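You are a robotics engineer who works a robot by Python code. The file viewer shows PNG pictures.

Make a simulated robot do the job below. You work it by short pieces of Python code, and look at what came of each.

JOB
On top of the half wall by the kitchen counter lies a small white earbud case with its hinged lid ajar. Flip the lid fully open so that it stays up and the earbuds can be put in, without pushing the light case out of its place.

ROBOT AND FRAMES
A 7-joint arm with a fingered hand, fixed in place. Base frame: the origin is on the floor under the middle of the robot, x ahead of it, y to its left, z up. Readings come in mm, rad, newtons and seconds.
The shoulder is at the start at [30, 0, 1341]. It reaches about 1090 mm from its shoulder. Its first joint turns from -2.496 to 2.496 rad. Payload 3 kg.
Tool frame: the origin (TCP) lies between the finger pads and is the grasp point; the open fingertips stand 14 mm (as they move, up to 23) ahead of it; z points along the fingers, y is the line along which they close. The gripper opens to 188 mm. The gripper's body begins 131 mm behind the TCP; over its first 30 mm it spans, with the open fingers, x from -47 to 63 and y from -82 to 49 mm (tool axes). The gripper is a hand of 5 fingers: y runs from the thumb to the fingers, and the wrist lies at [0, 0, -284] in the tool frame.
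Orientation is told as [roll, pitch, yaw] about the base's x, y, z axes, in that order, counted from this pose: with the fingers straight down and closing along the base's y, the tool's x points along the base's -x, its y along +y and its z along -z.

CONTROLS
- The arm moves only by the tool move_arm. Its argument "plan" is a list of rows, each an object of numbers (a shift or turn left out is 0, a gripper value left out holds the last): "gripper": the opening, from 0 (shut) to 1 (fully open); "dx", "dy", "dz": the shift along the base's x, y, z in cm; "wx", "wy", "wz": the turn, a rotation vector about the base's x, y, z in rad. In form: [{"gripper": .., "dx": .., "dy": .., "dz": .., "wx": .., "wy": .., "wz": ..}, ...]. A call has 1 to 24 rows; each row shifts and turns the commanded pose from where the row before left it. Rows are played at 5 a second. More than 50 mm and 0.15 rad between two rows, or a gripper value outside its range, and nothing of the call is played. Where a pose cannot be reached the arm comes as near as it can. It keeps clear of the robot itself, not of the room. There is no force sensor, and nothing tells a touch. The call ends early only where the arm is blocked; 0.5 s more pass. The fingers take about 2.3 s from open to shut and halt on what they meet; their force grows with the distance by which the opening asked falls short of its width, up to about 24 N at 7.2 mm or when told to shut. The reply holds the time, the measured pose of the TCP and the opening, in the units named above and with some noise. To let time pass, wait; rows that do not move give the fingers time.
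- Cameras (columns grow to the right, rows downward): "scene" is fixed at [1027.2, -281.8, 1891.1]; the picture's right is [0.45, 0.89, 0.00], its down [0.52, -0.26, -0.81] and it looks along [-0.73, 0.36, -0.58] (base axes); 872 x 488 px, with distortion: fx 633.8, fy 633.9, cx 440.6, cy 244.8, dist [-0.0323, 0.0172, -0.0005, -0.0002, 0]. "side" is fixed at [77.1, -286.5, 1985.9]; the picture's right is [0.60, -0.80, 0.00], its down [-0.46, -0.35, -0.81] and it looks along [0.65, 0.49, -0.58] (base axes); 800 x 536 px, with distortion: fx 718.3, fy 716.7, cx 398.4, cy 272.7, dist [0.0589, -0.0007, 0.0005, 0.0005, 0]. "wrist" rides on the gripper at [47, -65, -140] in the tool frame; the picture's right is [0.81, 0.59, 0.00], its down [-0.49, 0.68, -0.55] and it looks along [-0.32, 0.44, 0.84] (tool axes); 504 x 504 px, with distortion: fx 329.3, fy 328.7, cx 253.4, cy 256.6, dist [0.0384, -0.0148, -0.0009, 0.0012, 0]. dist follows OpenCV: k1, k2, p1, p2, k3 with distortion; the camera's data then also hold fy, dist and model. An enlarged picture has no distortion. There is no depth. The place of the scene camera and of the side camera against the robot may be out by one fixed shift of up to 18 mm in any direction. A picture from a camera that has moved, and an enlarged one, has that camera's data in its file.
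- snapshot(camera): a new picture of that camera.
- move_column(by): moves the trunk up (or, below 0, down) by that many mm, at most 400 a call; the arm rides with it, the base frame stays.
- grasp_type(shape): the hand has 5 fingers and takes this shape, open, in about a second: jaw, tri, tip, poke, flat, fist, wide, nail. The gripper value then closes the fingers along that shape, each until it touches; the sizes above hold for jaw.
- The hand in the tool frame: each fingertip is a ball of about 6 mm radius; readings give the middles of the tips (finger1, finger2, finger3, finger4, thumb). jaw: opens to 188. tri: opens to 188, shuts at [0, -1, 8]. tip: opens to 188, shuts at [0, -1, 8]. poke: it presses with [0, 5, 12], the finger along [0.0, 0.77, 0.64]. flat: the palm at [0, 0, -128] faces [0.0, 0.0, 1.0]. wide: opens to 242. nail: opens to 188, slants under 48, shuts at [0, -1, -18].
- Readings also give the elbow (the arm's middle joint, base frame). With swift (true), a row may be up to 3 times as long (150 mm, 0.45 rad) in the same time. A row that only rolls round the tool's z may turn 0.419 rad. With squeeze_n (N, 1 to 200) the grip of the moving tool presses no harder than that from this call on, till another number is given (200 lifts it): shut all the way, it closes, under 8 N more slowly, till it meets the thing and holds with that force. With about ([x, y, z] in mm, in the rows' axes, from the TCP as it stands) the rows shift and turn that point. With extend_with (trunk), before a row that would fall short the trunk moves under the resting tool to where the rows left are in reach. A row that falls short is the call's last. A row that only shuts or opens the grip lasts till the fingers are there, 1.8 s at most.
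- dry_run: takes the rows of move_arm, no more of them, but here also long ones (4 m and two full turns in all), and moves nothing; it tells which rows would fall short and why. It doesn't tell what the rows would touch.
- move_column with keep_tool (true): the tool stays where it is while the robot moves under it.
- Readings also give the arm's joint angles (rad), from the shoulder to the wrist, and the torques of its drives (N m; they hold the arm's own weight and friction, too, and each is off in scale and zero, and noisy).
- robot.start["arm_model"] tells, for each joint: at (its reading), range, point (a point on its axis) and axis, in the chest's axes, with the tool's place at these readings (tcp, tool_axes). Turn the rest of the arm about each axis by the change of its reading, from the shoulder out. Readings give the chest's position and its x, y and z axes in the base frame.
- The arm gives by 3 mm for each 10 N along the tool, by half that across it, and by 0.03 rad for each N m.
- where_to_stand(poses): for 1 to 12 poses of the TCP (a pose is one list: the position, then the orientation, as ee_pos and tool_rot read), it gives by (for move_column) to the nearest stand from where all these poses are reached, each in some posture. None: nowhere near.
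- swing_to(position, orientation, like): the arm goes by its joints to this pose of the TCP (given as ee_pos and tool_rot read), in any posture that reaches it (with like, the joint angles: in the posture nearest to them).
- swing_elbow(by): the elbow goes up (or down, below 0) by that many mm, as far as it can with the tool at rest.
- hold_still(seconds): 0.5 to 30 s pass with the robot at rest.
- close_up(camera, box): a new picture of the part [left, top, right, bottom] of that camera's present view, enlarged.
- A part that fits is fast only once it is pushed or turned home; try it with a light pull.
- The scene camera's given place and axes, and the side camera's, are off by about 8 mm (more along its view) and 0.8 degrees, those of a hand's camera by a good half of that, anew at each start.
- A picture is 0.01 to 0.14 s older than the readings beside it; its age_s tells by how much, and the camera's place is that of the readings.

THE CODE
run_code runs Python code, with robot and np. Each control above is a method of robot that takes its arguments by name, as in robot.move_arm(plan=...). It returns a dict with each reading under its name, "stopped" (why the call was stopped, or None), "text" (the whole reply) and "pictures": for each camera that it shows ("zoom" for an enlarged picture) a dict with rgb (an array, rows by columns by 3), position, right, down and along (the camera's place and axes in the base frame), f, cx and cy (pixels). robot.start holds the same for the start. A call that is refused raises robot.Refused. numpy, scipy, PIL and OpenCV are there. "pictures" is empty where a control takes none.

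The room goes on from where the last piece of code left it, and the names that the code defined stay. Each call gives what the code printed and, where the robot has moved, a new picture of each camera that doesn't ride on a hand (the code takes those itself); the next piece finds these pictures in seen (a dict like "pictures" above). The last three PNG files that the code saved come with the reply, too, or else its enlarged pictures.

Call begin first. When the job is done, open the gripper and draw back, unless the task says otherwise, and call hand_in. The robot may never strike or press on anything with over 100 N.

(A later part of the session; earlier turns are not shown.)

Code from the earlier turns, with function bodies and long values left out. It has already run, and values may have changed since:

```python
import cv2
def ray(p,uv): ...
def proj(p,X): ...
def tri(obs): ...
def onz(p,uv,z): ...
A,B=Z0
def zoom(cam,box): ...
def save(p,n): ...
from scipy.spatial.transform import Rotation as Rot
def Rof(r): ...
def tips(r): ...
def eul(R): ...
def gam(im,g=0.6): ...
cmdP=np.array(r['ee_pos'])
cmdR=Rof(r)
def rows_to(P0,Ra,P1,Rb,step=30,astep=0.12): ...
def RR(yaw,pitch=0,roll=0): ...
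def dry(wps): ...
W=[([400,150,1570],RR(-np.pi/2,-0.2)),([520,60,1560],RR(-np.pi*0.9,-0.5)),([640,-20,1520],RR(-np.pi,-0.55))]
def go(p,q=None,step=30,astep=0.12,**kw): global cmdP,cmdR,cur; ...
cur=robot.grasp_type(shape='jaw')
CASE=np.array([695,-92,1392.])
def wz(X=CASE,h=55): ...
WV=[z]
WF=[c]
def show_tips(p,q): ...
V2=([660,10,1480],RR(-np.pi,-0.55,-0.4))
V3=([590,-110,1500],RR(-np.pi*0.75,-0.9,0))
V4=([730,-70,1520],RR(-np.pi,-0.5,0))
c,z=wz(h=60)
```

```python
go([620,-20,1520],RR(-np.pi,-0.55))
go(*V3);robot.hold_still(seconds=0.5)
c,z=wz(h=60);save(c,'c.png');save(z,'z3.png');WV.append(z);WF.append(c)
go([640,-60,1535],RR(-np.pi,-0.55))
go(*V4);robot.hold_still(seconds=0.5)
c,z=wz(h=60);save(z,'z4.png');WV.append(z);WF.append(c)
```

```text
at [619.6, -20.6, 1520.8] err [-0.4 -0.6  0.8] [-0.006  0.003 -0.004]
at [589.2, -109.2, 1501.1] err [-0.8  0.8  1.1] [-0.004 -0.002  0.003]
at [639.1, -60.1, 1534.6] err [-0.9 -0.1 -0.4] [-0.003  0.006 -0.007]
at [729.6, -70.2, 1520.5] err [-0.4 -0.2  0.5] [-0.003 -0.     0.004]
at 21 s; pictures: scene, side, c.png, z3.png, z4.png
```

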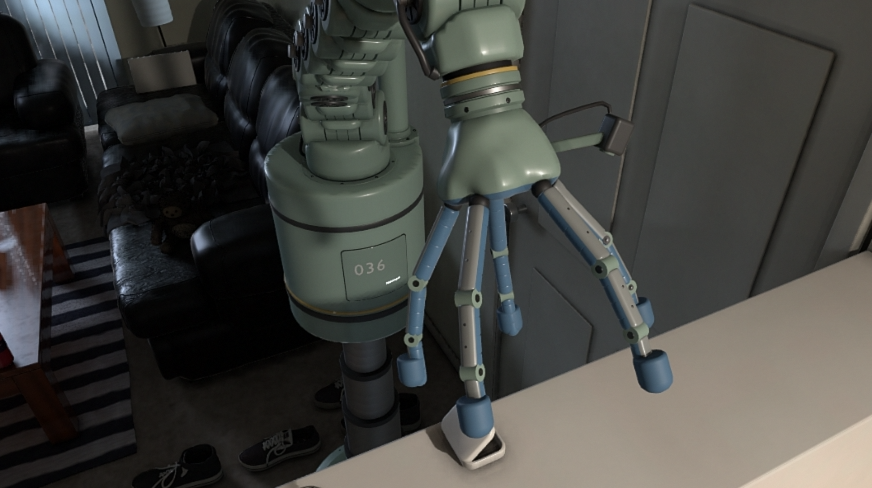

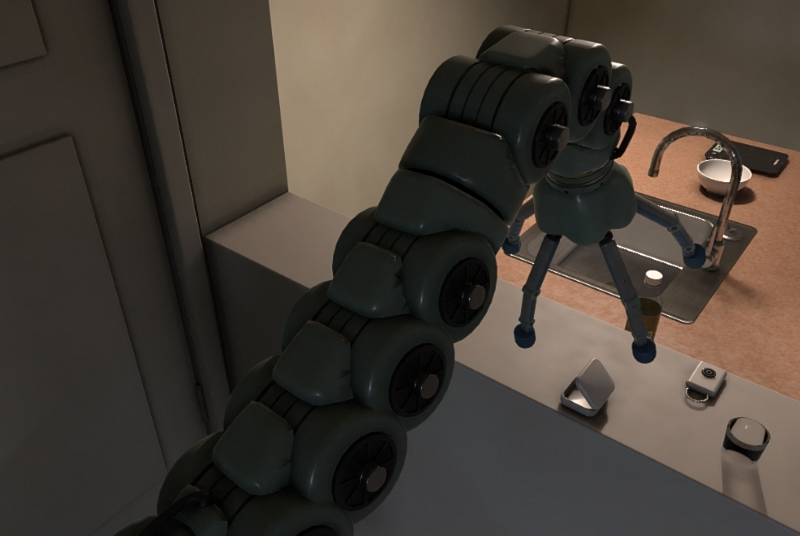

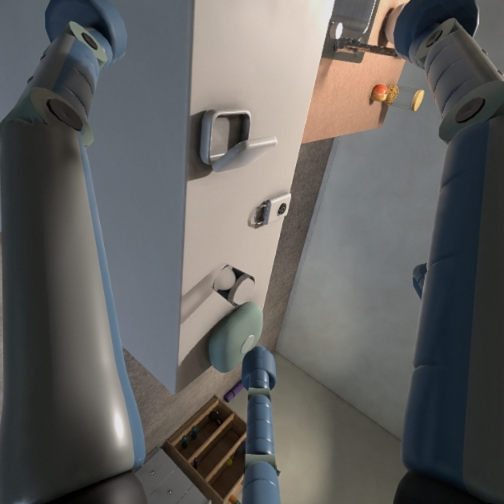

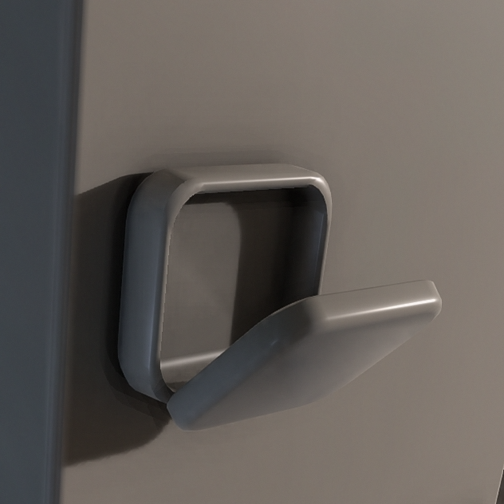

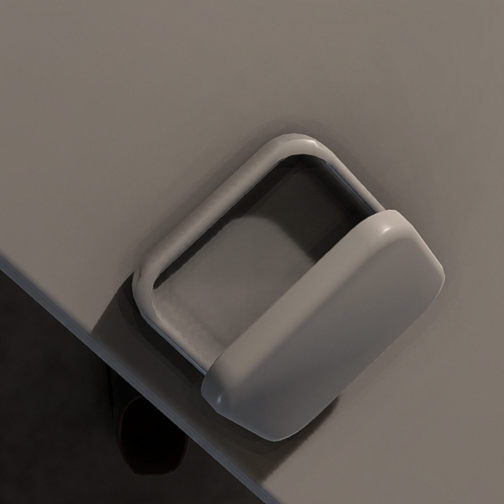

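```python
from scipy.optimize import least_squares
from scipy.spatial import ConvexHull
sil=[
([(126,290),(133,266),(180,215),(250,146),(272,138),(300,143),(318,160),(360,222),(135,318),(175,370),(207,400),(232,412)],[(406,198),(425,212),(428,230),(421,272),(405,300),(340,368),(280,428),(265,436),(246,425),(238,380),(245,358),(320,280),(390,206)]),
([(127,280),(135,253),(180,205),(245,141),(272,133),(303,147),(318,168),(349,230),(351,245),(133,305),(165,348),(197,380),(215,386)],[(225,400),(240,415),(265,417),(283,406),(350,340),(415,270),(426,250),(422,238),(410,230)]),
([(118,350),(121,280),(127,210),(140,182),(160,169),(220,165),(280,163),(318,172),(332,195),(333,215),(324,280),(124,378),(140,393),(165,402)],[(167,405),(173,422),(187,430),(240,420),(310,403),(332,392),(432,321),(441,305),(433,282),(380,286),(320,295),(275,312)]),
([(133,285),(140,260),(200,200),(265,143),(295,133),(320,141),(350,172),(382,207),(140,312),(170,343),(200,372)],[(201,390),(208,406),(240,428),(275,440),(295,435),(360,372),(432,302),(445,275),(440,262),(405,217),(390,210),(365,217),(290,285),(215,358)]),
([(582,325),(579,355),(565,375),(500,405),(440,432),(415,435),(392,428),(375,410),(570,292),(540,250)],[(398,72),(425,79),(440,97),(480,155),(525,225),(531,250),(522,277),(470,338),(425,390),(400,399),(370,392),(355,375),(278,243),(273,215),(283,185),(330,130),(378,80)]),
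([(242,318),(246,290),(258,270),(290,228),(248,338),(265,353),(320,381),(380,407),(405,410),(428,400),(445,378),(493,318)],[(428,97),(445,105),(485,165),(525,222),(532,245),(526,272),(490,320),(455,365),(432,374),(410,365),(365,305),(328,248),(322,220),(328,195),(370,145),(408,103)])]
views=WV+[A,B]
def rbox(W,D,z0,z1,rc,e0,e1):
    pts=[]
    prof=[(e0*(1-np.sin(a)),z0+e0*(1-np.cos(a))) for a in np.linspace(0,np.pi/2,4)]+[(e1*(1-np.sin(a)),z1-e1*(1-np.cos(a))) for a in np.linspace(0,np.pi/2,4)]
    for k,(sx,sy) in enumerate([(1,1),(-1,1),(-1,-1),(1,-1)]):
        for a in np.linspace(0,np.pi/2,7)+k*np.pi/2:
            for ins,z in prof: pts.append([sx*(W/2-rc)+(rc-ins)*np.cos(a),sy*(D/2-rc)+(rc-ins)*np.sin(a),z])
    return np.array(pts)
def model(m):
    x,y,z,yaw,th,W,D,H,Hl,rc,e,hy,hz=m
    b=rbox(W,D,0,H,rc,e,1.0);l=rbox(W,D,H,H+Hl,rc,0.5,e)
    h=np.array([0,-D/2+hy,H+hz]);l=(l-h)@Rot.from_euler('x',th).as_matrix().T+h
    Rz=Rot.from_euler('z',yaw).as_matrix();o=np.array([x,y,z])
    return b@Rz.T+o,l@Rz.T+o
def hull_d(P,Q):
    E=ConvexHull(P).equations;return (np.array(Q)@E[:,:2].T+E[:,2]).max(1)
def shifted(p,s):
    q=dict(p);q['position']=np.array(p['position'])+s;return q
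def res(v):
    b,l=model(v[:13]);out=[]
    for i,(p,(sb,sl)) in enumerate(zip(views,sil)):
        q=shifted(p,v[13+3*i:16+3*i])
        out+=[hull_d(proj(q,b),sb),hull_d(proj(q,l),sl)]
    out.append(v[13:25]/1.0);out.append(v[25:]/10.);out.append(v[11:13]/1.0)
    return np.concatenate(out)
v0=np.r_[695,-92,1372,0,0.85,58,46,14,7,10,3,0,0,np.zeros(12),0,15,0,0,0,0]
s=least_squares(res,v0,loss='soft_l1',f_scale=2);V=s.x
print(dict(zip('x y z yaw th W D H Hl rc e hy hz'.split(),V[:13].round(3))));print(V[13:].reshape(-1,3));print(np.sqrt(np.mean(s.fun**2)))
def draw(p,m,col=((0,255,0),(255,0,0)),g=0.7):
    im=gam(p['rgb'],g)
    for P,c in zip(model(m),col):
        u=proj(p,P);h=u[ConvexHull(u).vertices];cv2.polylines(im,[(h*8).astype(np.int32)],True,c,1,cv2.LINE_AA,3)
    return im
ims=[draw(shifted(p,V[13+3*i:16+3*i]),V[:13]) for i,p in enumerate(views)]
save(np.vstack([np.hstack(ims[:2]),np.hstack(ims[2:4])]),'w.png');save(ims[4],'a.png');save(ims[5],'b.png')
```

```text
{'x': np.float64(694.952), 'y': np.float64(-100.955), 'z': np.float64(1378.996), 'yaw': np.float64(-0.001), 'th': np.float64(0.783), 'W': np.float64(51.225), 'D': np.float64(43.272), 'H': np.float64(10.753), 'Hl': np.float64(6.207), 'rc': np.float64(9.152), 'e': np.float64(1.963), 'hy': np.float64(-0.217), 'hz': np.float64(-0.172)}
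[[  0.049   0.833   0.853]
 [  1.097  -0.665  -0.074]
 [ -0.36   -1.441  -1.747]
 [ -0.722   1.384   0.855]
 [-11.436 -15.411 -12.948]
 [ 15.869   1.833  -7.769]]
1.2236816460323856
at 21 s; pictures: w.png, a.png, b.png
```

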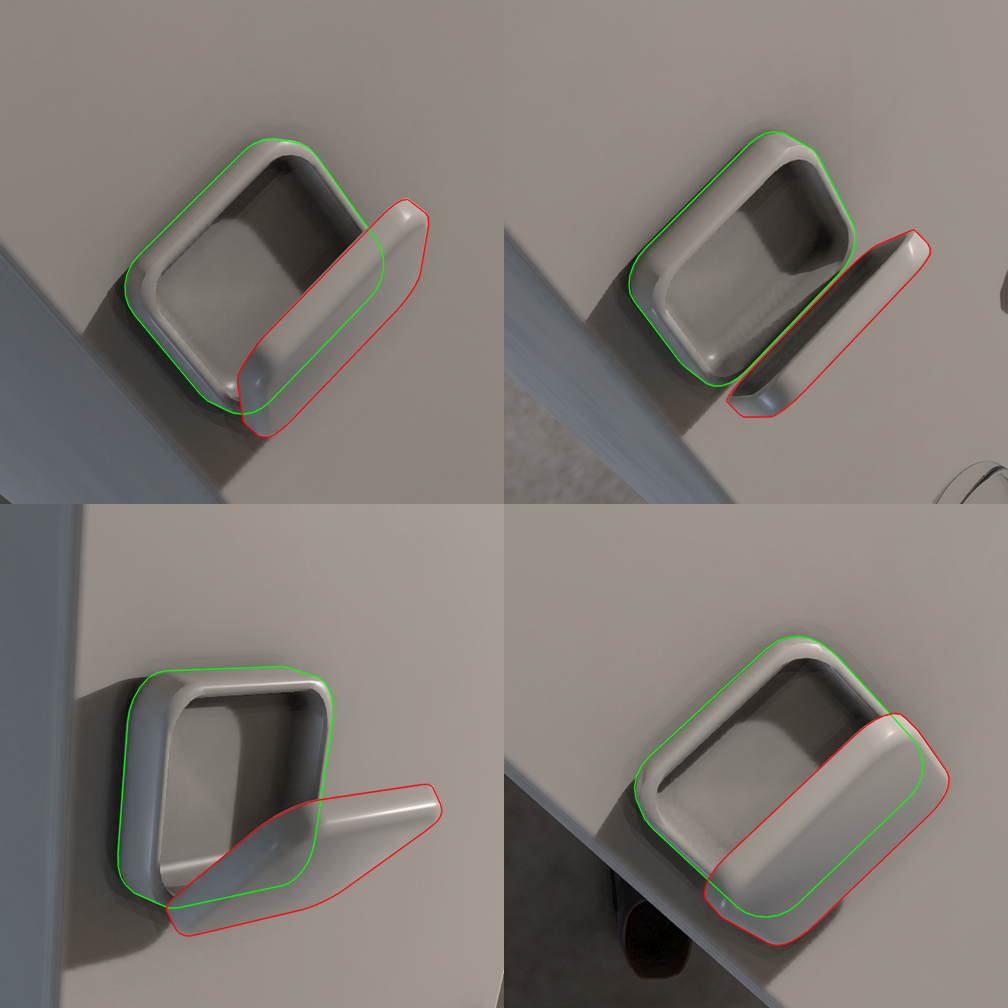

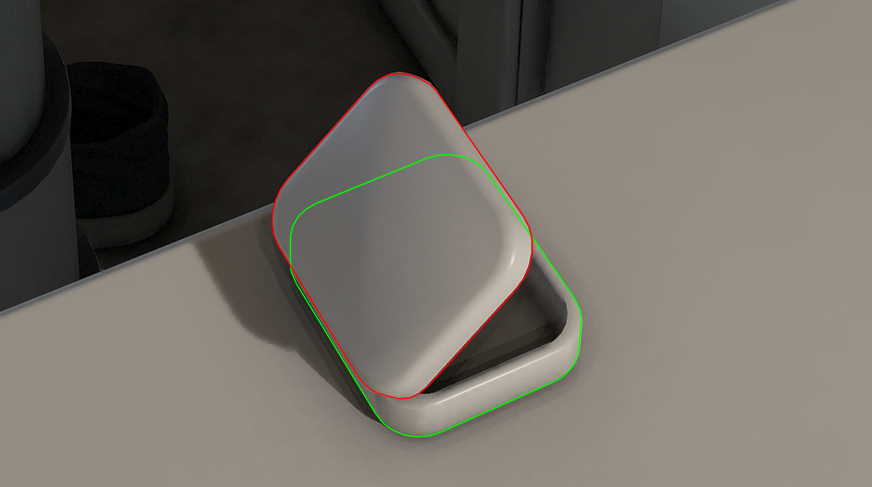

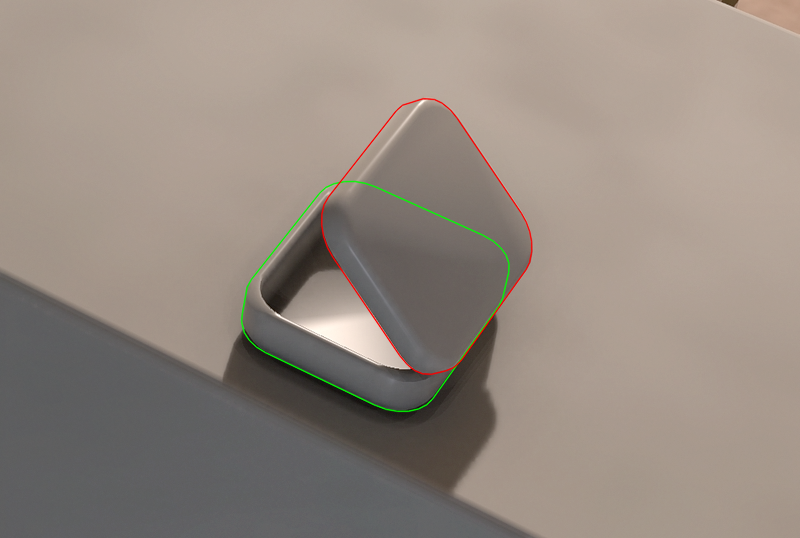

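```python
M0=V[:13].copy();SH={'scene':V[25:28].copy(),'side':V[28:31].copy()}
go([690,-30,1520],RR(-np.pi,-0.5))
cur=robot.grasp_type(shape='poke');cur=robot.hold_still(seconds=1);print(cur['fingertips'])
RP=RR(-np.pi,-0.45,-0.45)
BALL=np.array([-0.3,0.1,7.9])
def tcp(b,R=None): return np.array(b,float)-(RP if R is None else R)@BALL
dry([(tcp([695,-45,1470]),RP),(tcp([695,-50,1425]),RP),(tcp([695,-88,1412]),RP),(tcp([695,-120,1428]),RP),(tcp([695,-150,1420]),RP)])
go(tcp([695,-45,1470]),RP);go(tcp([695,-50,1430]),RP,step=12)
cur=robot.hold_still(seconds=0.5)
def look(m=None,wr=True):
    global LA,LB,LC
    t=tips(cur)[4];print('ball',t,cur['fingertips'][4])
    LA=zoom('scene',[420,380,600,481]);LB=zoom('side',[515,325,665,426])
    L=[(shifted(LA,SH['scene']),'a.png'),(shifted(LB,SH['side']),'b.png')]
    if wr:
        LC=zoom('wrist',[170,150,370,350]);L.append((LC,'c.png'))
    for p,n in L:
        im=draw(p,M0 if m is None else m,g=0.6)
        u,v=proj(p,t)[0];rad=6*p['f']/((t-p['position'])@p['along'])
        cv2.circle(im,(int(u),int(v)),int(rad),(255,255,0),1,cv2.LINE_AA);save(im,n)
look()
```

```text
at [690.7, -28.9, 1520.5] err [0.7 1.1 0.5] [-0.003  0.002  0.002]
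[[15.2, -5.0, -51.1], [8.9, 12.7, -51.5], [-8.1, 12.7, -50.6], [-14.7, -4.6, -50.1], [0.1, 0.0, 7.5]]
every row is in reach
fingertips at the last pose, as now bent (base frame): [[683.0, -119.0, 1472.0], [677.0, -136.0, 1478.0], [661.0, -139.0, 1471.0], [656.0, -125.0, 1460.0], [695.0, -149.0, 1421.0]]
at [690.3, -40.1, 1477.5] err [-1.534  1.659  1.021] [ 0.002 -0.     0.   ]
at [691.5, -45.2, 1438.2] err [-0.334  1.559  1.721] [ 0.002 -0.     0.   ]
ball [ 694.554  -48.003 1432.352] [0.1, 0.0, 7.5]
at 28 s; pictures: scene, side, a.png, b.png, c.png
```

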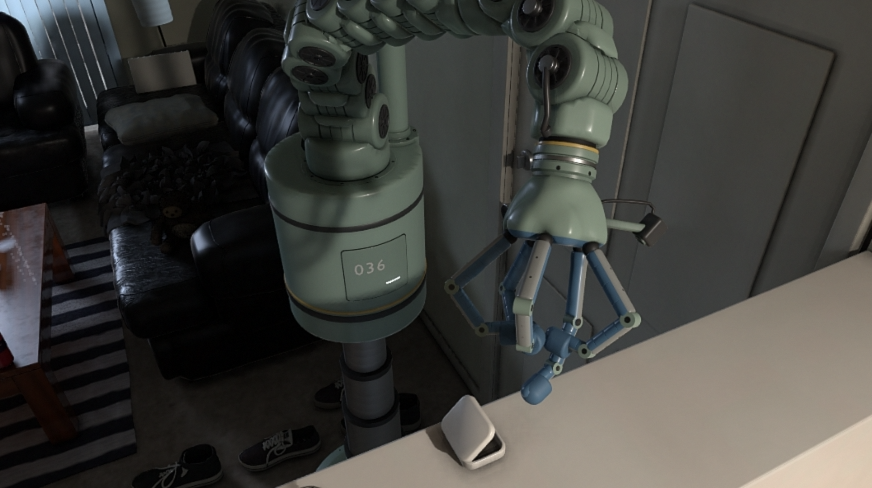

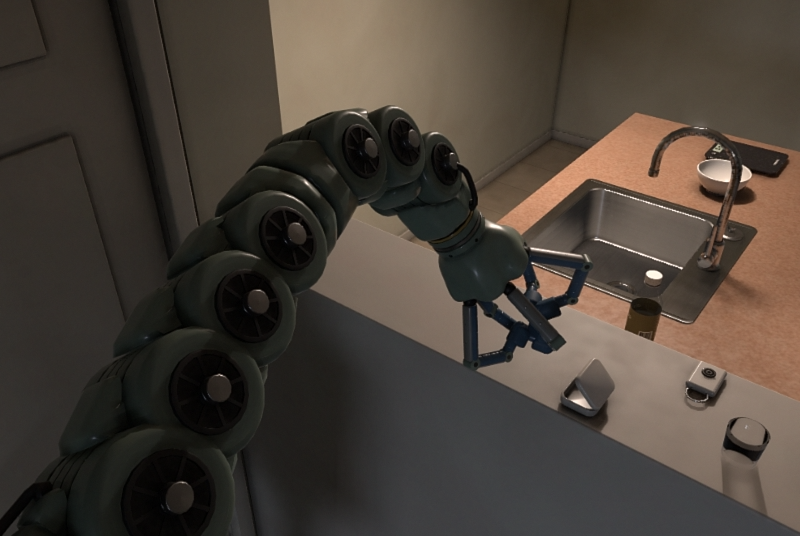

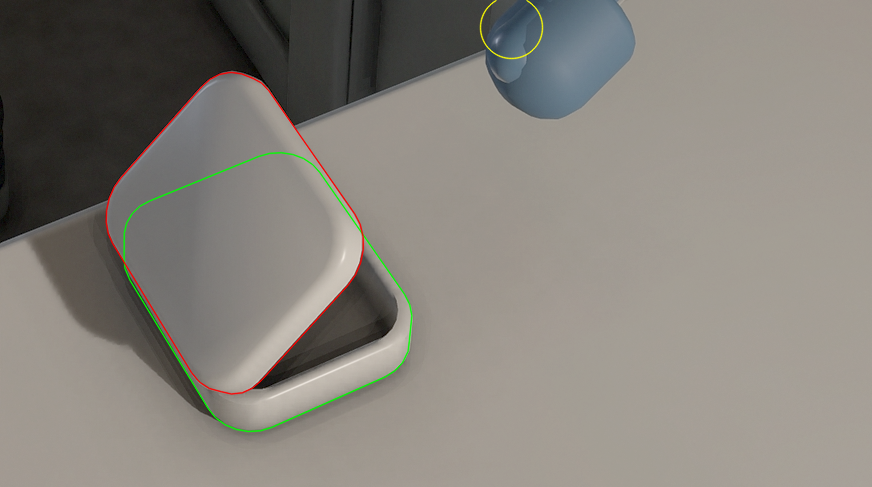

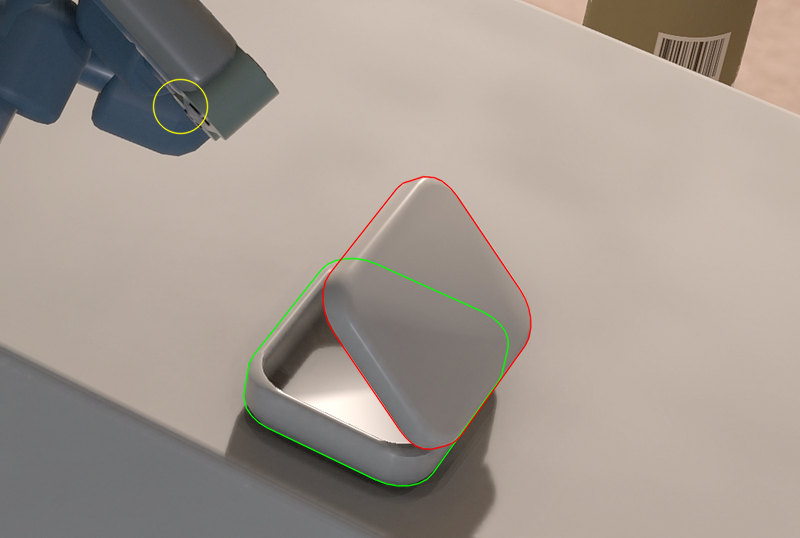

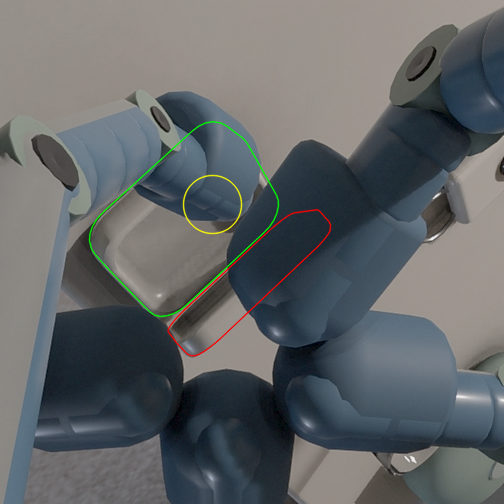

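```python
t=tips(cur)[4]
pa=zoom('scene',[495,345,605,415]);pc=zoom('wrist',[205,170,295,260])
for p,n in((shifted(pa,SH['scene']),'a.png'),(pc,'c.png')):
    im=gam(p['rgb'],0.6);u,v=proj(p,t)[0];rad=6*p['f']/((t-p['position'])@p['along']);print(u,v,rad)
    cv2.circle(im,(int(u),int(v)),int(rad),(255,255,0),1,cv2.LINE_AA);save(im,n)
X,e=tri([(shifted(LA,SH['scene']),(517,52)),(LC,(222,203))]);print(X,e,X-t)
```

```text
269.27818961467244 281.1675876027 44.92986942927018
275.9387650079274 342.4545441601289 66.04529047007944
[ 697.694  -50.004 1430.928] [np.float64(1.5397950965202283), np.float64(1.5397950965203429)] [ 3.14  -2.001 -1.423]
at 28 s; pictures: a.png, c.png
```

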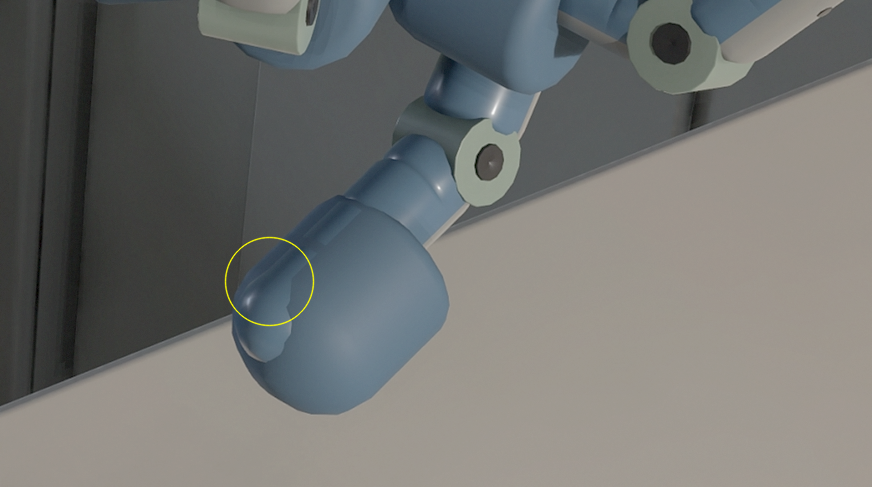

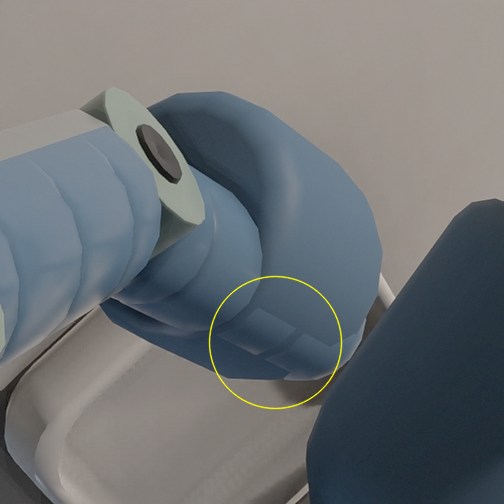

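```python
X,e=tri([(shifted(pa,SH['scene']),(279,315)),(pc,(300,315))]);print(X,e,X-t)
DEL=X-t   # ball in case frame = reading + DEL
def look(m=None,wr=True,sb=[420,372,560,480]):
    global LA,LB,LC
    t=tips(cur)[4]+DEL;print('ball(case frame)',t,cur['fingertips'][4],'polar',polar(t))
    LA=zoom('scene',sb);LB=zoom('side',[515,325,665,426])
    L=[(shifted(LA,SH['scene']),'a.png'),(shifted(LB,SH['side']),'b.png')]
    if wr:
        LC=zoom('wrist',[170,150,370,350]);L.append((LC,'c.png'))
    for p,n in L:
        im=draw(p,M0 if m is None else m,g=0.6)
        u,v=proj(p,t)[0];rad=6*p['f']/((t-p['position'])@p['along'])
        cv2.circle(im,(int(u),int(v)),int(rad),(255,255,0),1,cv2.LINE_AA);save(im,n)
HY=M0[1]-M0[6]/2+M0[11];HZ=M0[2]+M0[7]+M0[12];print('hinge',HY,HZ)
def polar(t):
    r_=np.hypot(t[1]-HY,t[2]-HZ);a=np.arctan2(t[2]-HZ,t[1]-HY)
    return round(r_,1),round(np.degrees(a),1),'lid>=',round(np.degrees(a+np.arcsin(6/r_)),1)
def gob(b,step=4,**kw):
    global cur
    go(tcp(np.array(b,float)-DEL),RP,step=step,**kw);cur=robot.hold_still(seconds=0.5)
gob([695,-68,1413],step=5)
look()
```

```text
[ 698.464  -49.157 1430.609] [np.float64(0.3571538837659887), np.float64(0.3571538837657538)] [ 3.91  -1.154 -1.742]
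hinge -122.80737381303157 1389.5769196233614
at [686.4, -63.2, 1420.7] err [-1.524  0.406 -0.522] [ 0.005  0.    -0.002]
ball(case frame) [ 693.864  -67.243 1413.103] [0.1, 0.0, 7.5] polar (np.float64(60.3), np.float64(22.9), 'lid>=', np.float64(28.7))
at 30 s; pictures: scene, side, a.png, b.png, c.png
```

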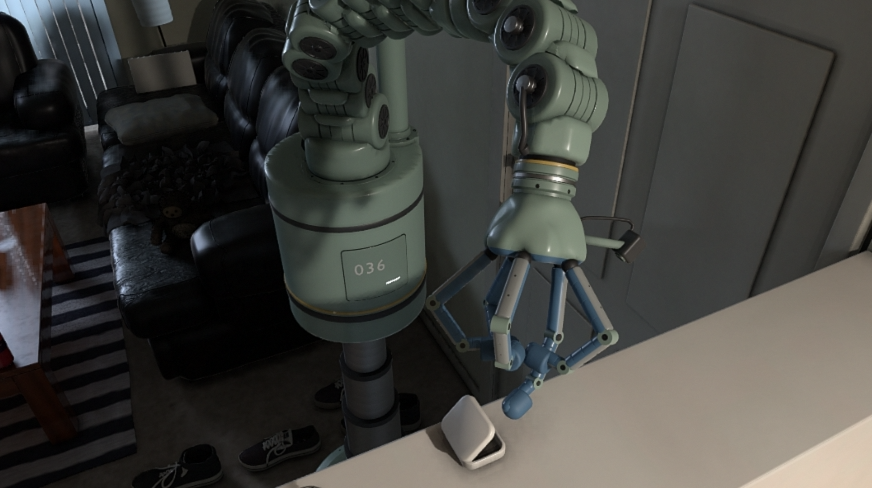

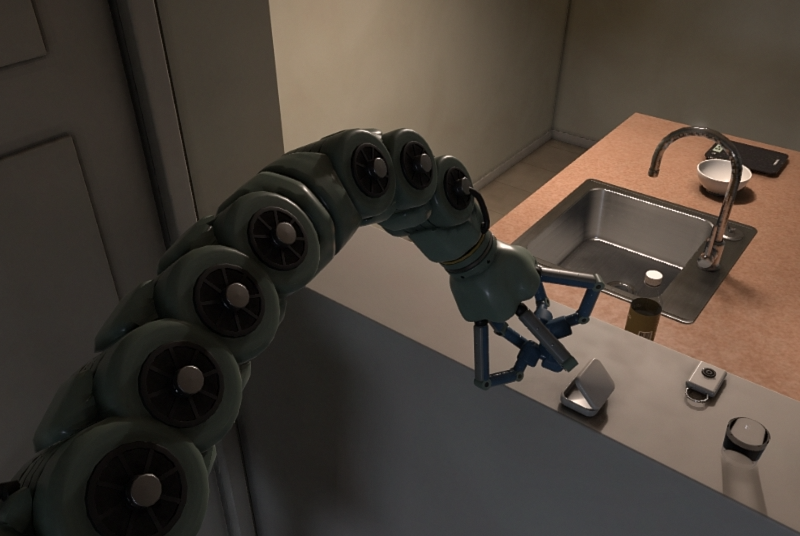

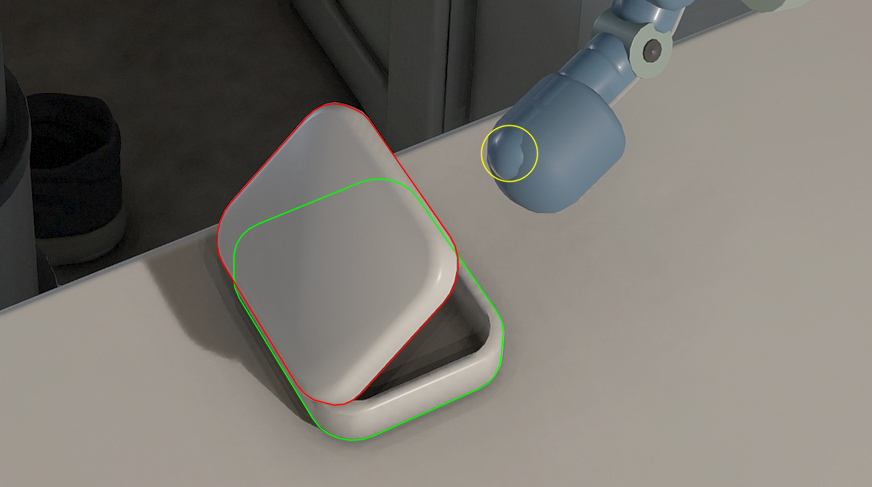

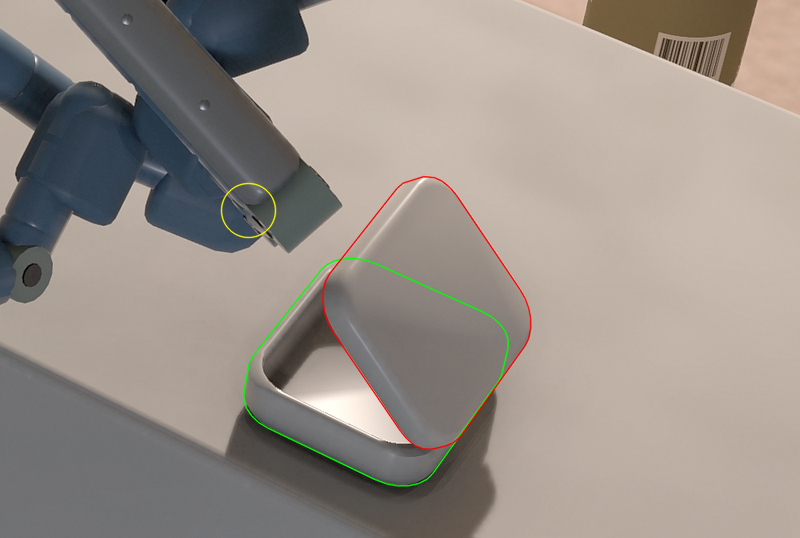

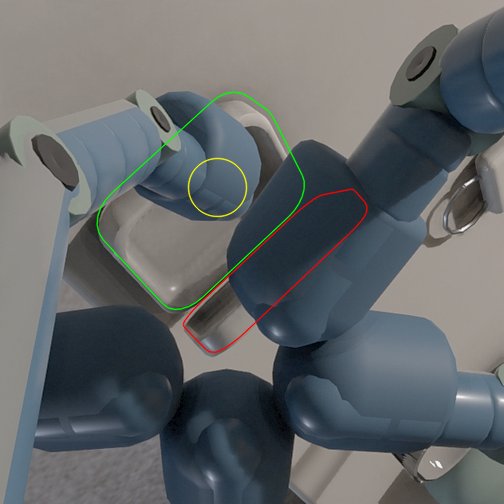

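```python
gob([695.5,-87,1412.5],step=3)
look()
```

```text
at [687.8, -79.9, 1420.6] err [-0.624  2.706 -0.122] [0.004 0.    0.001]
ball(case frame) [ 695.164  -83.843 1412.803] [0.1, 0.0, 7.5] polar (np.float64(45.4), np.float64(30.8), 'lid>=', np.float64(38.4))
at 32 s; pictures: scene, side, a.png, b.png, c.png
```

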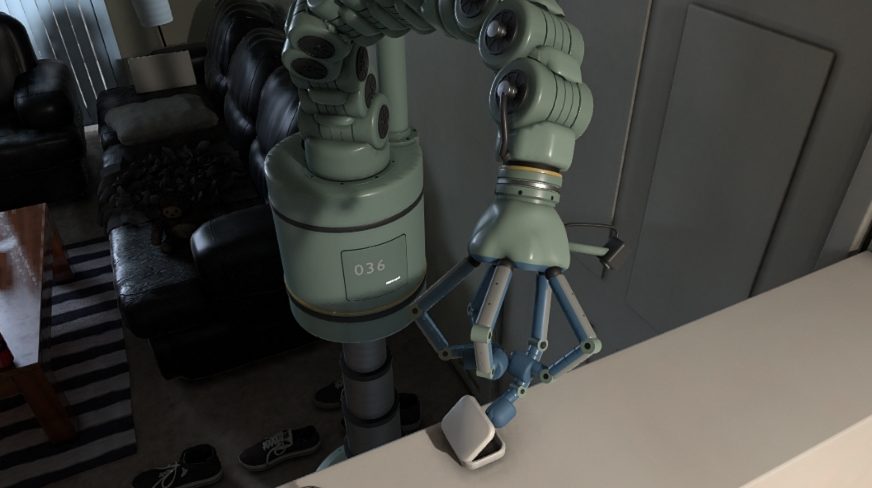

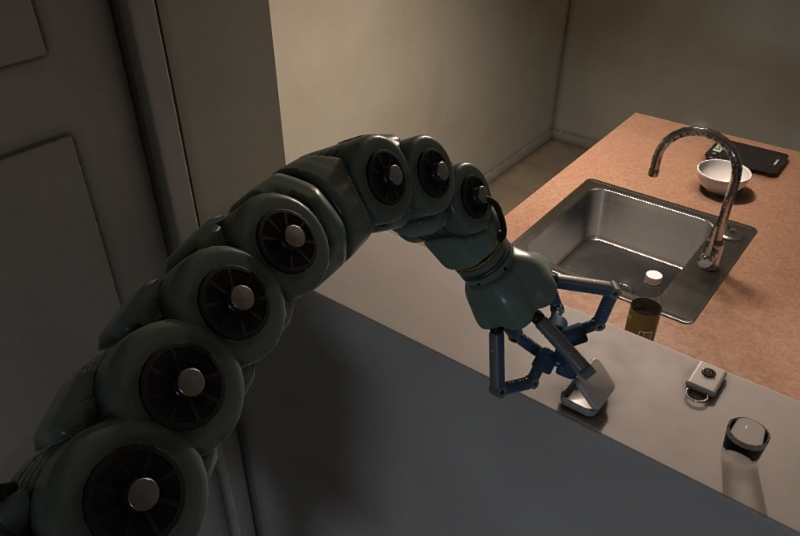

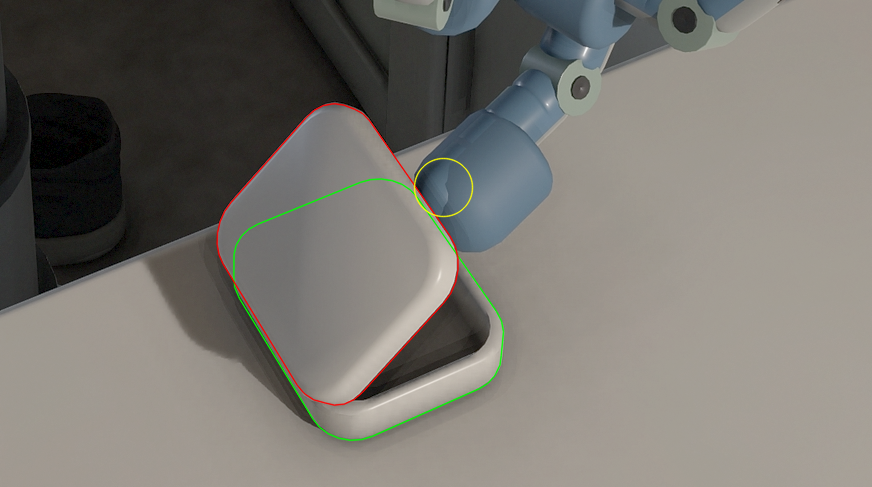

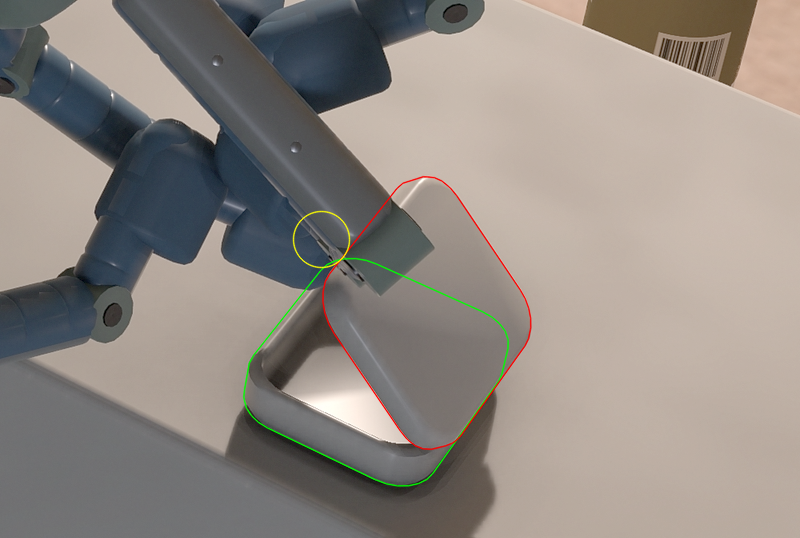

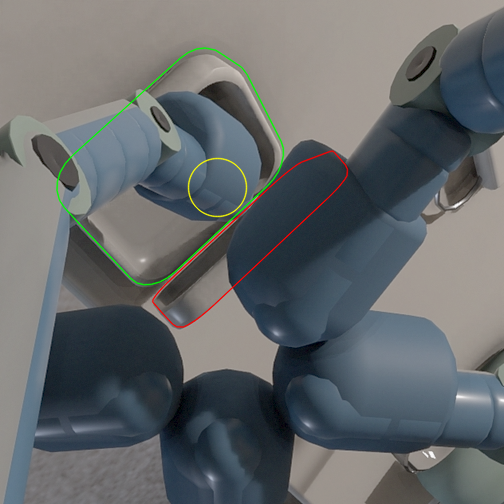

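```python
gob([695.5,-93,1412.5],step=2);print(polar(tips(cur)[4]+DEL))
gob([695.5,-96,1416.5],step=1.5)
look()
```

```text
at [686.4, -87.8, 1420.9] err [-2.024  0.806  0.178] [ 0.001 -0.    -0.002]
(np.float64(39.1), np.float64(36.8), 'lid>=', np.float64(45.6))
at [688.2, -91.0, 1424.9] err [-0.224  0.606  0.178] [0.004 0.001 0.   ]
ball(case frame) [ 695.555  -94.848 1416.8  ] [0.1, 0.0, 7.5] polar (np.float64(39.0), np.float64(44.2), 'lid>=', np.float64(53.1))
at 35 s; pictures: scene, side, a.png, b.png, c.png
```

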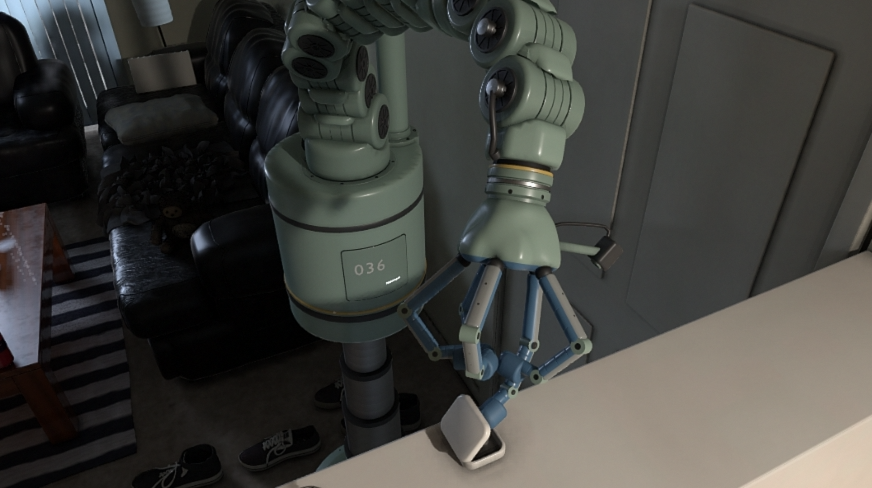

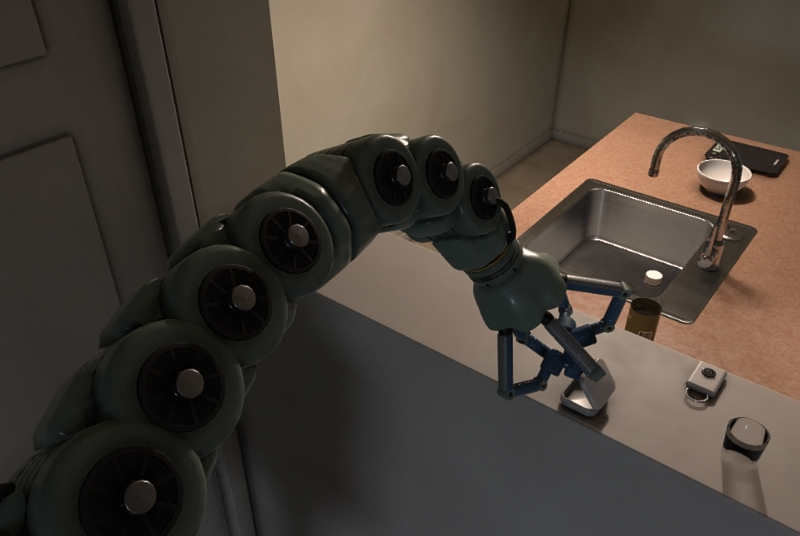

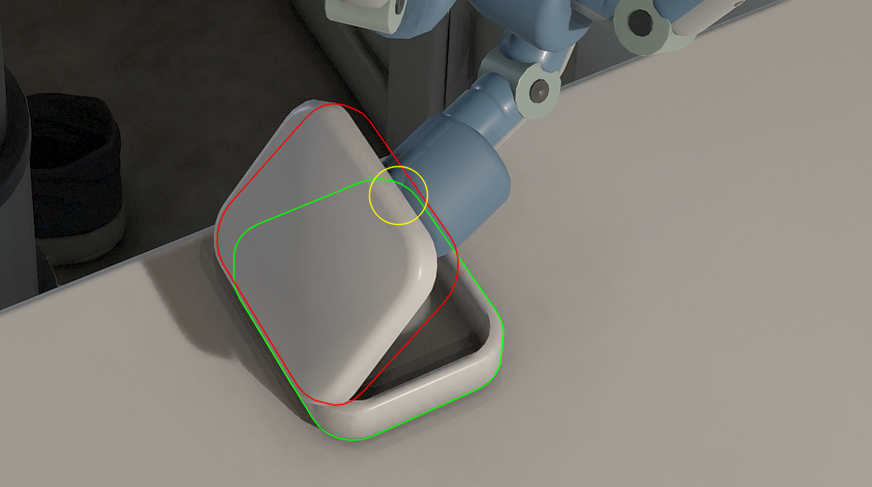

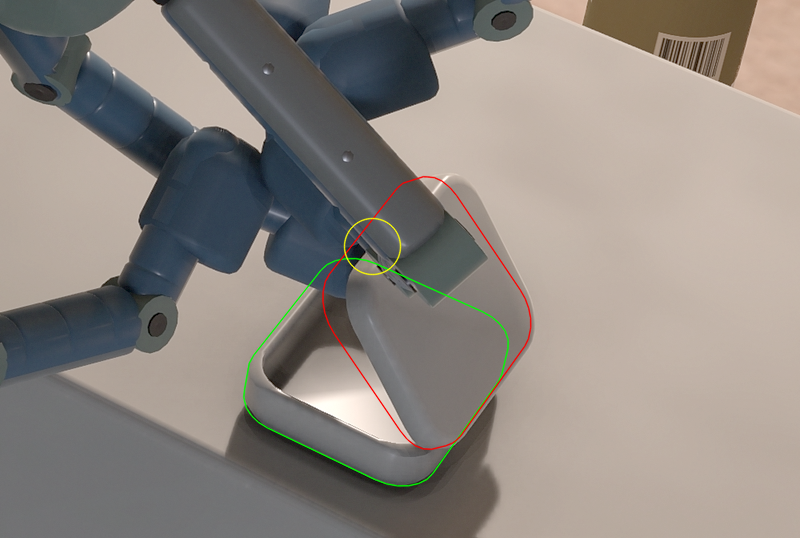

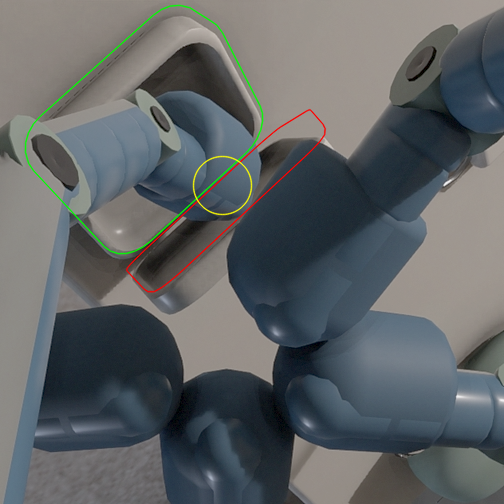

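```python
REFA=LA['rgb'].copy();REFB=LB['rgb'].copy()
def edges(im):
    g=cv2.GaussianBlur(cv2.cvtColor(im,cv2.COLOR_RGB2GRAY).astype(np.float32),(0,0),1.5)
    return cv2.Sobel(g,cv2.CV_32F,1,0),cv2.Sobel(g,cv2.CV_32F,0,1)
def shift(ref,im,box,m=25):
    l,t,r_,b=box;R_=np.dstack(edges(ref));I=np.dstack(edges(im))
    s=cv2.matchTemplate(I[t-m:b+m,l-m:r_+m],R_[t:b,l:r_],cv2.TM_CCORR_NORMED);_,mx,_,lc=cv2.minMaxLoc(s)
    return lc[0]-m,lc[1]-m,round(mx,2)
def lid_angle(ps,m=None):
    m=(M0 if m is None else m).copy();best=[]
    G=[edges(gam(p['rgb'],0.6)) for p in ps]
    for th in np.arange(35,185,0.5):
        m[4]=np.radians(th);l=model(m)[1];sc=0
        for p,(gx,gy) in zip(ps,G):
            u=proj(p,l);h=u[ConvexHull(u).vertices];h2=np.roll(h,-1,0);P=[];N=[]
            for a,b in zip(h,h2):
                L=np.linalg.norm(b-a);n=max(1,int(L/3))
                for k in range(n):P.append(a+(b-a)*(k+.5)/n);N.append([(b-a)[1]/L,-(b-a)[0]/L])
            P=np.array(P).round().astype(int);N=np.array(N);ok=(P[:,0]>=0)&(P[:,1]>=0)&(P[:,0]<gx.shape[1])&(P[:,1]<gx.shape[0]);P=P[ok];N=N[ok]
            sc+=np.minimum(np.abs(gx[P[:,1],P[:,0]]*N[:,0]+gy[P[:,1],P[:,0]]*N[:,1]),25).mean()
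        best.append((sc,th))
    return max(best)[1]
def check():
    a=zoom('scene',[420,372,560,480]);b=zoom('side',[515,325,665,426])
    sa=shift(REFA,a['rgb'],(400,350,512,445));sb=shift(REFB,b['rgb'],(238,385,370,485))
    th=lid_angle([shifted(a,SH['scene']),shifted(b,SH['side'])])
    print('  polar',[float(x) for x in polar(tips(cur)[4]+DEL) if not isinstance(x,str)],'lid',th,'base px',sa,sb)
    return th,max(np.hypot(*sa[:2]),np.hypot(*sb[:2]))
def arc(a,r_=39.5): return [695.5,HY+r_*np.cos(np.radians(a))-1,HZ+r_*np.sin(np.radians(a))]
def withth(th):
    m=M0.copy();m[4]=np.radians(th);return m
check()
for a in (51,58,65):
    gob(arc(a),step=1.5);th,d=check()
    if d>4:break
look(withth(th))
```

```text
polar [39.0, 44.2, 53.1] lid 53.5 base px (0, 0, 1.0) (0, 0, 1.0)
at [689.0, -93.4, 1428.0] err [ 0.576  1.155 -0.496] [0.004 0.001 0.   ]
  polar [39.7, 50.1, 58.8] lid 59.5 base px (0, 0, 1.0) (0, 1, 0.92)
at [686.9, -96.3, 1430.9] err [-1.524  2.181 -0.397] [0.004 0.001 0.   ]
  polar [40.3, 56.0, 64.5] lid 66.0 base px (0, 0, 1.0) (0, 1, 0.92)
at [687.8, -101.3, 1433.3] err [-0.624  1.42  -0.298] [0.004 0.001 0.   ]
  polar [39.7, 64.4, 73.1] lid 73.0 base px (0, 0, 1.0) (0, 1, 0.92)
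ball(case frame) [ 695.055 -105.648 1425.4  ] [0.1, 0.0, 7.5] polar (np.float64(39.7), np.float64(64.4), 'lid>=', np.float64(73.1))
at 40 s; pictures: scene, side, a.png, b.png, c.png
```

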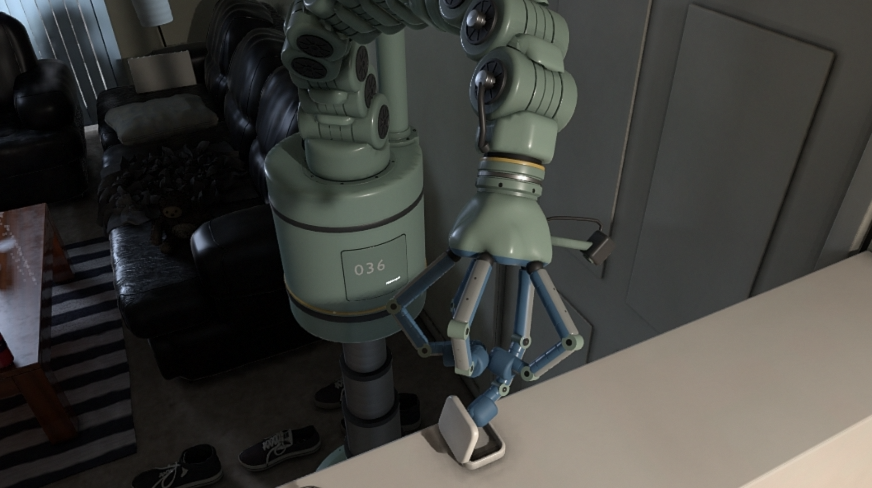

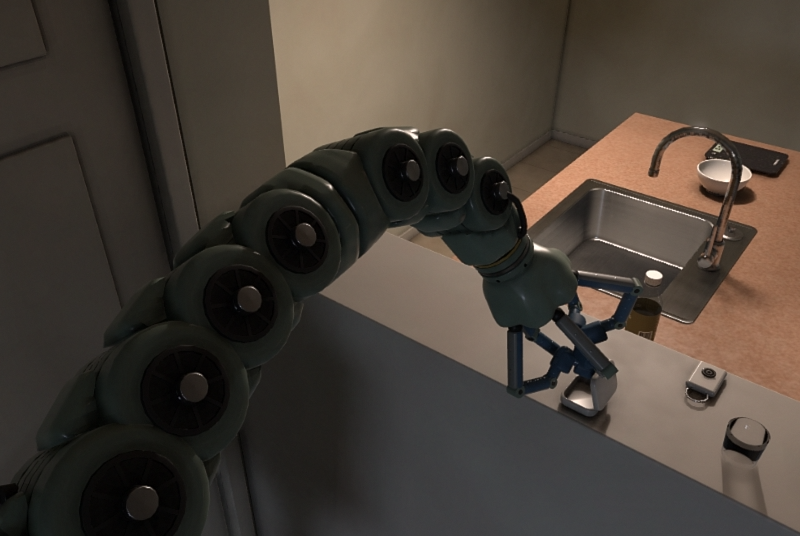

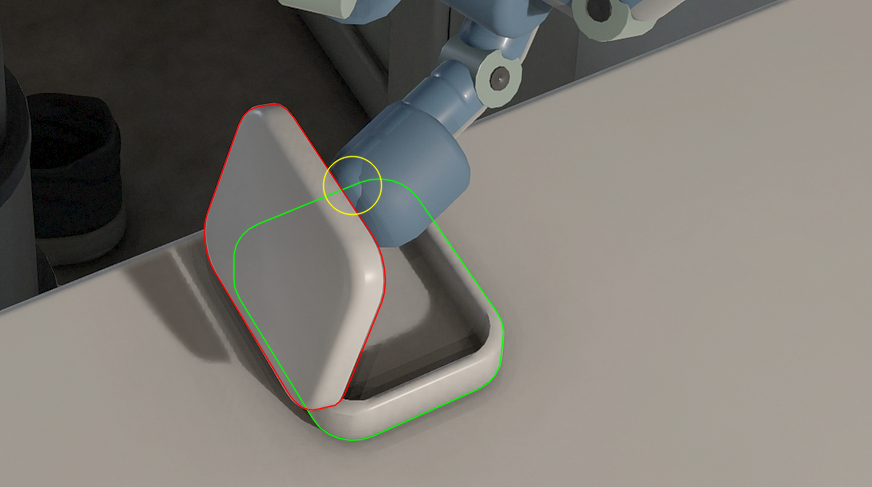

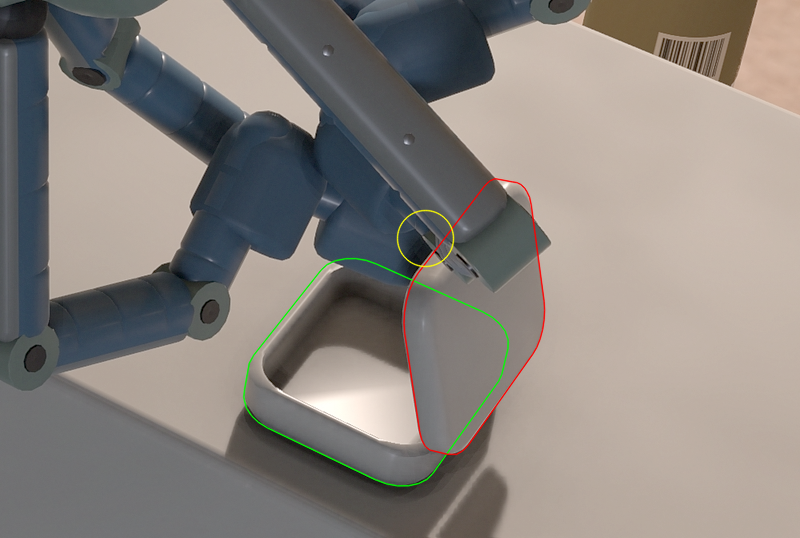

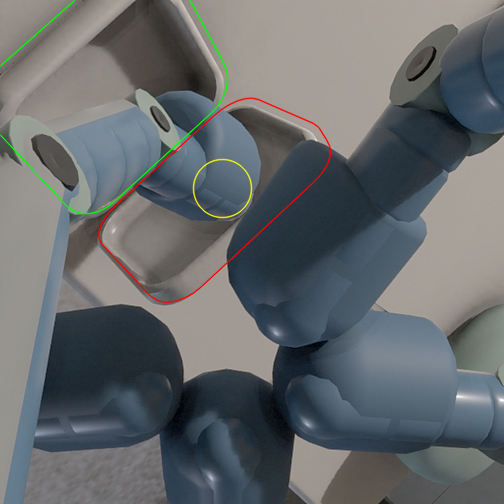

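```python
for a in (70,75,79,83,87,91):
    gob(arc(a),step=1.5);th,d=check()
    if d>3:break
look(withth(th),sb=[410,372,550,480])
```

```text
at [688.3, -106.8, 1434.7] err [-0.124 -0.897 -0.217] [0.004 0.001 0.   ]
  polar [39.2, 71.9, 80.7] lid 79.0 base px (0, 0, 1.0) (0, 1, 0.92)
at [688.4, -108.3, 1435.3] err [-0.024  0.89  -0.653] [0.004 0.001 0.002]
  polar [39.6, 74.8, 83.6] lid 83.5 base px (0, 0, 1.0) (0, 1, 0.92)
at [688.0, -110.1, 1435.4] err [-0.424  1.776 -1.173] [ 0.003  0.001 -0.   ]
  polar [39.0, 77.3, 86.2] lid 87.0 base px (0, 0, 1.0) (0, 1, 0.92)
at [687.4, -114.6, 1436.6] err [-1.024 -0.001 -0.404] [ 0.003  0.001 -0.   ]
  polar [39.2, 83.8, 92.6] lid 91.5 base px (0, 0, 1.0) (0, 1, 0.92)
at [687.1, -116.5, 1437.4] err [-1.324  0.846  0.155] [ 0.003  0.001 -0.   ]
  polar [40.2, 86.5, 95.1] lid 95.0 base px (0, 0, 0.99) (0, 1, 0.92)
at [687.5, -118.7, 1437.3] err [-0.924  1.402  0.007] [ 0.003  0.001 -0.   ]
  polar [39.7, 89.6, 98.3] lid 99.5 base px (0, 0, 0.99) (0, 1, 0.92)
ball(case frame) [ 695.055 -122.555 1429.303] [0.1, 0.0, 7.5] polar (np.float64(39.7), np.float64(89.6), 'lid>=', np.float64(98.3))
at 47 s; pictures: scene, side, a.png, b.png, c.png
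```

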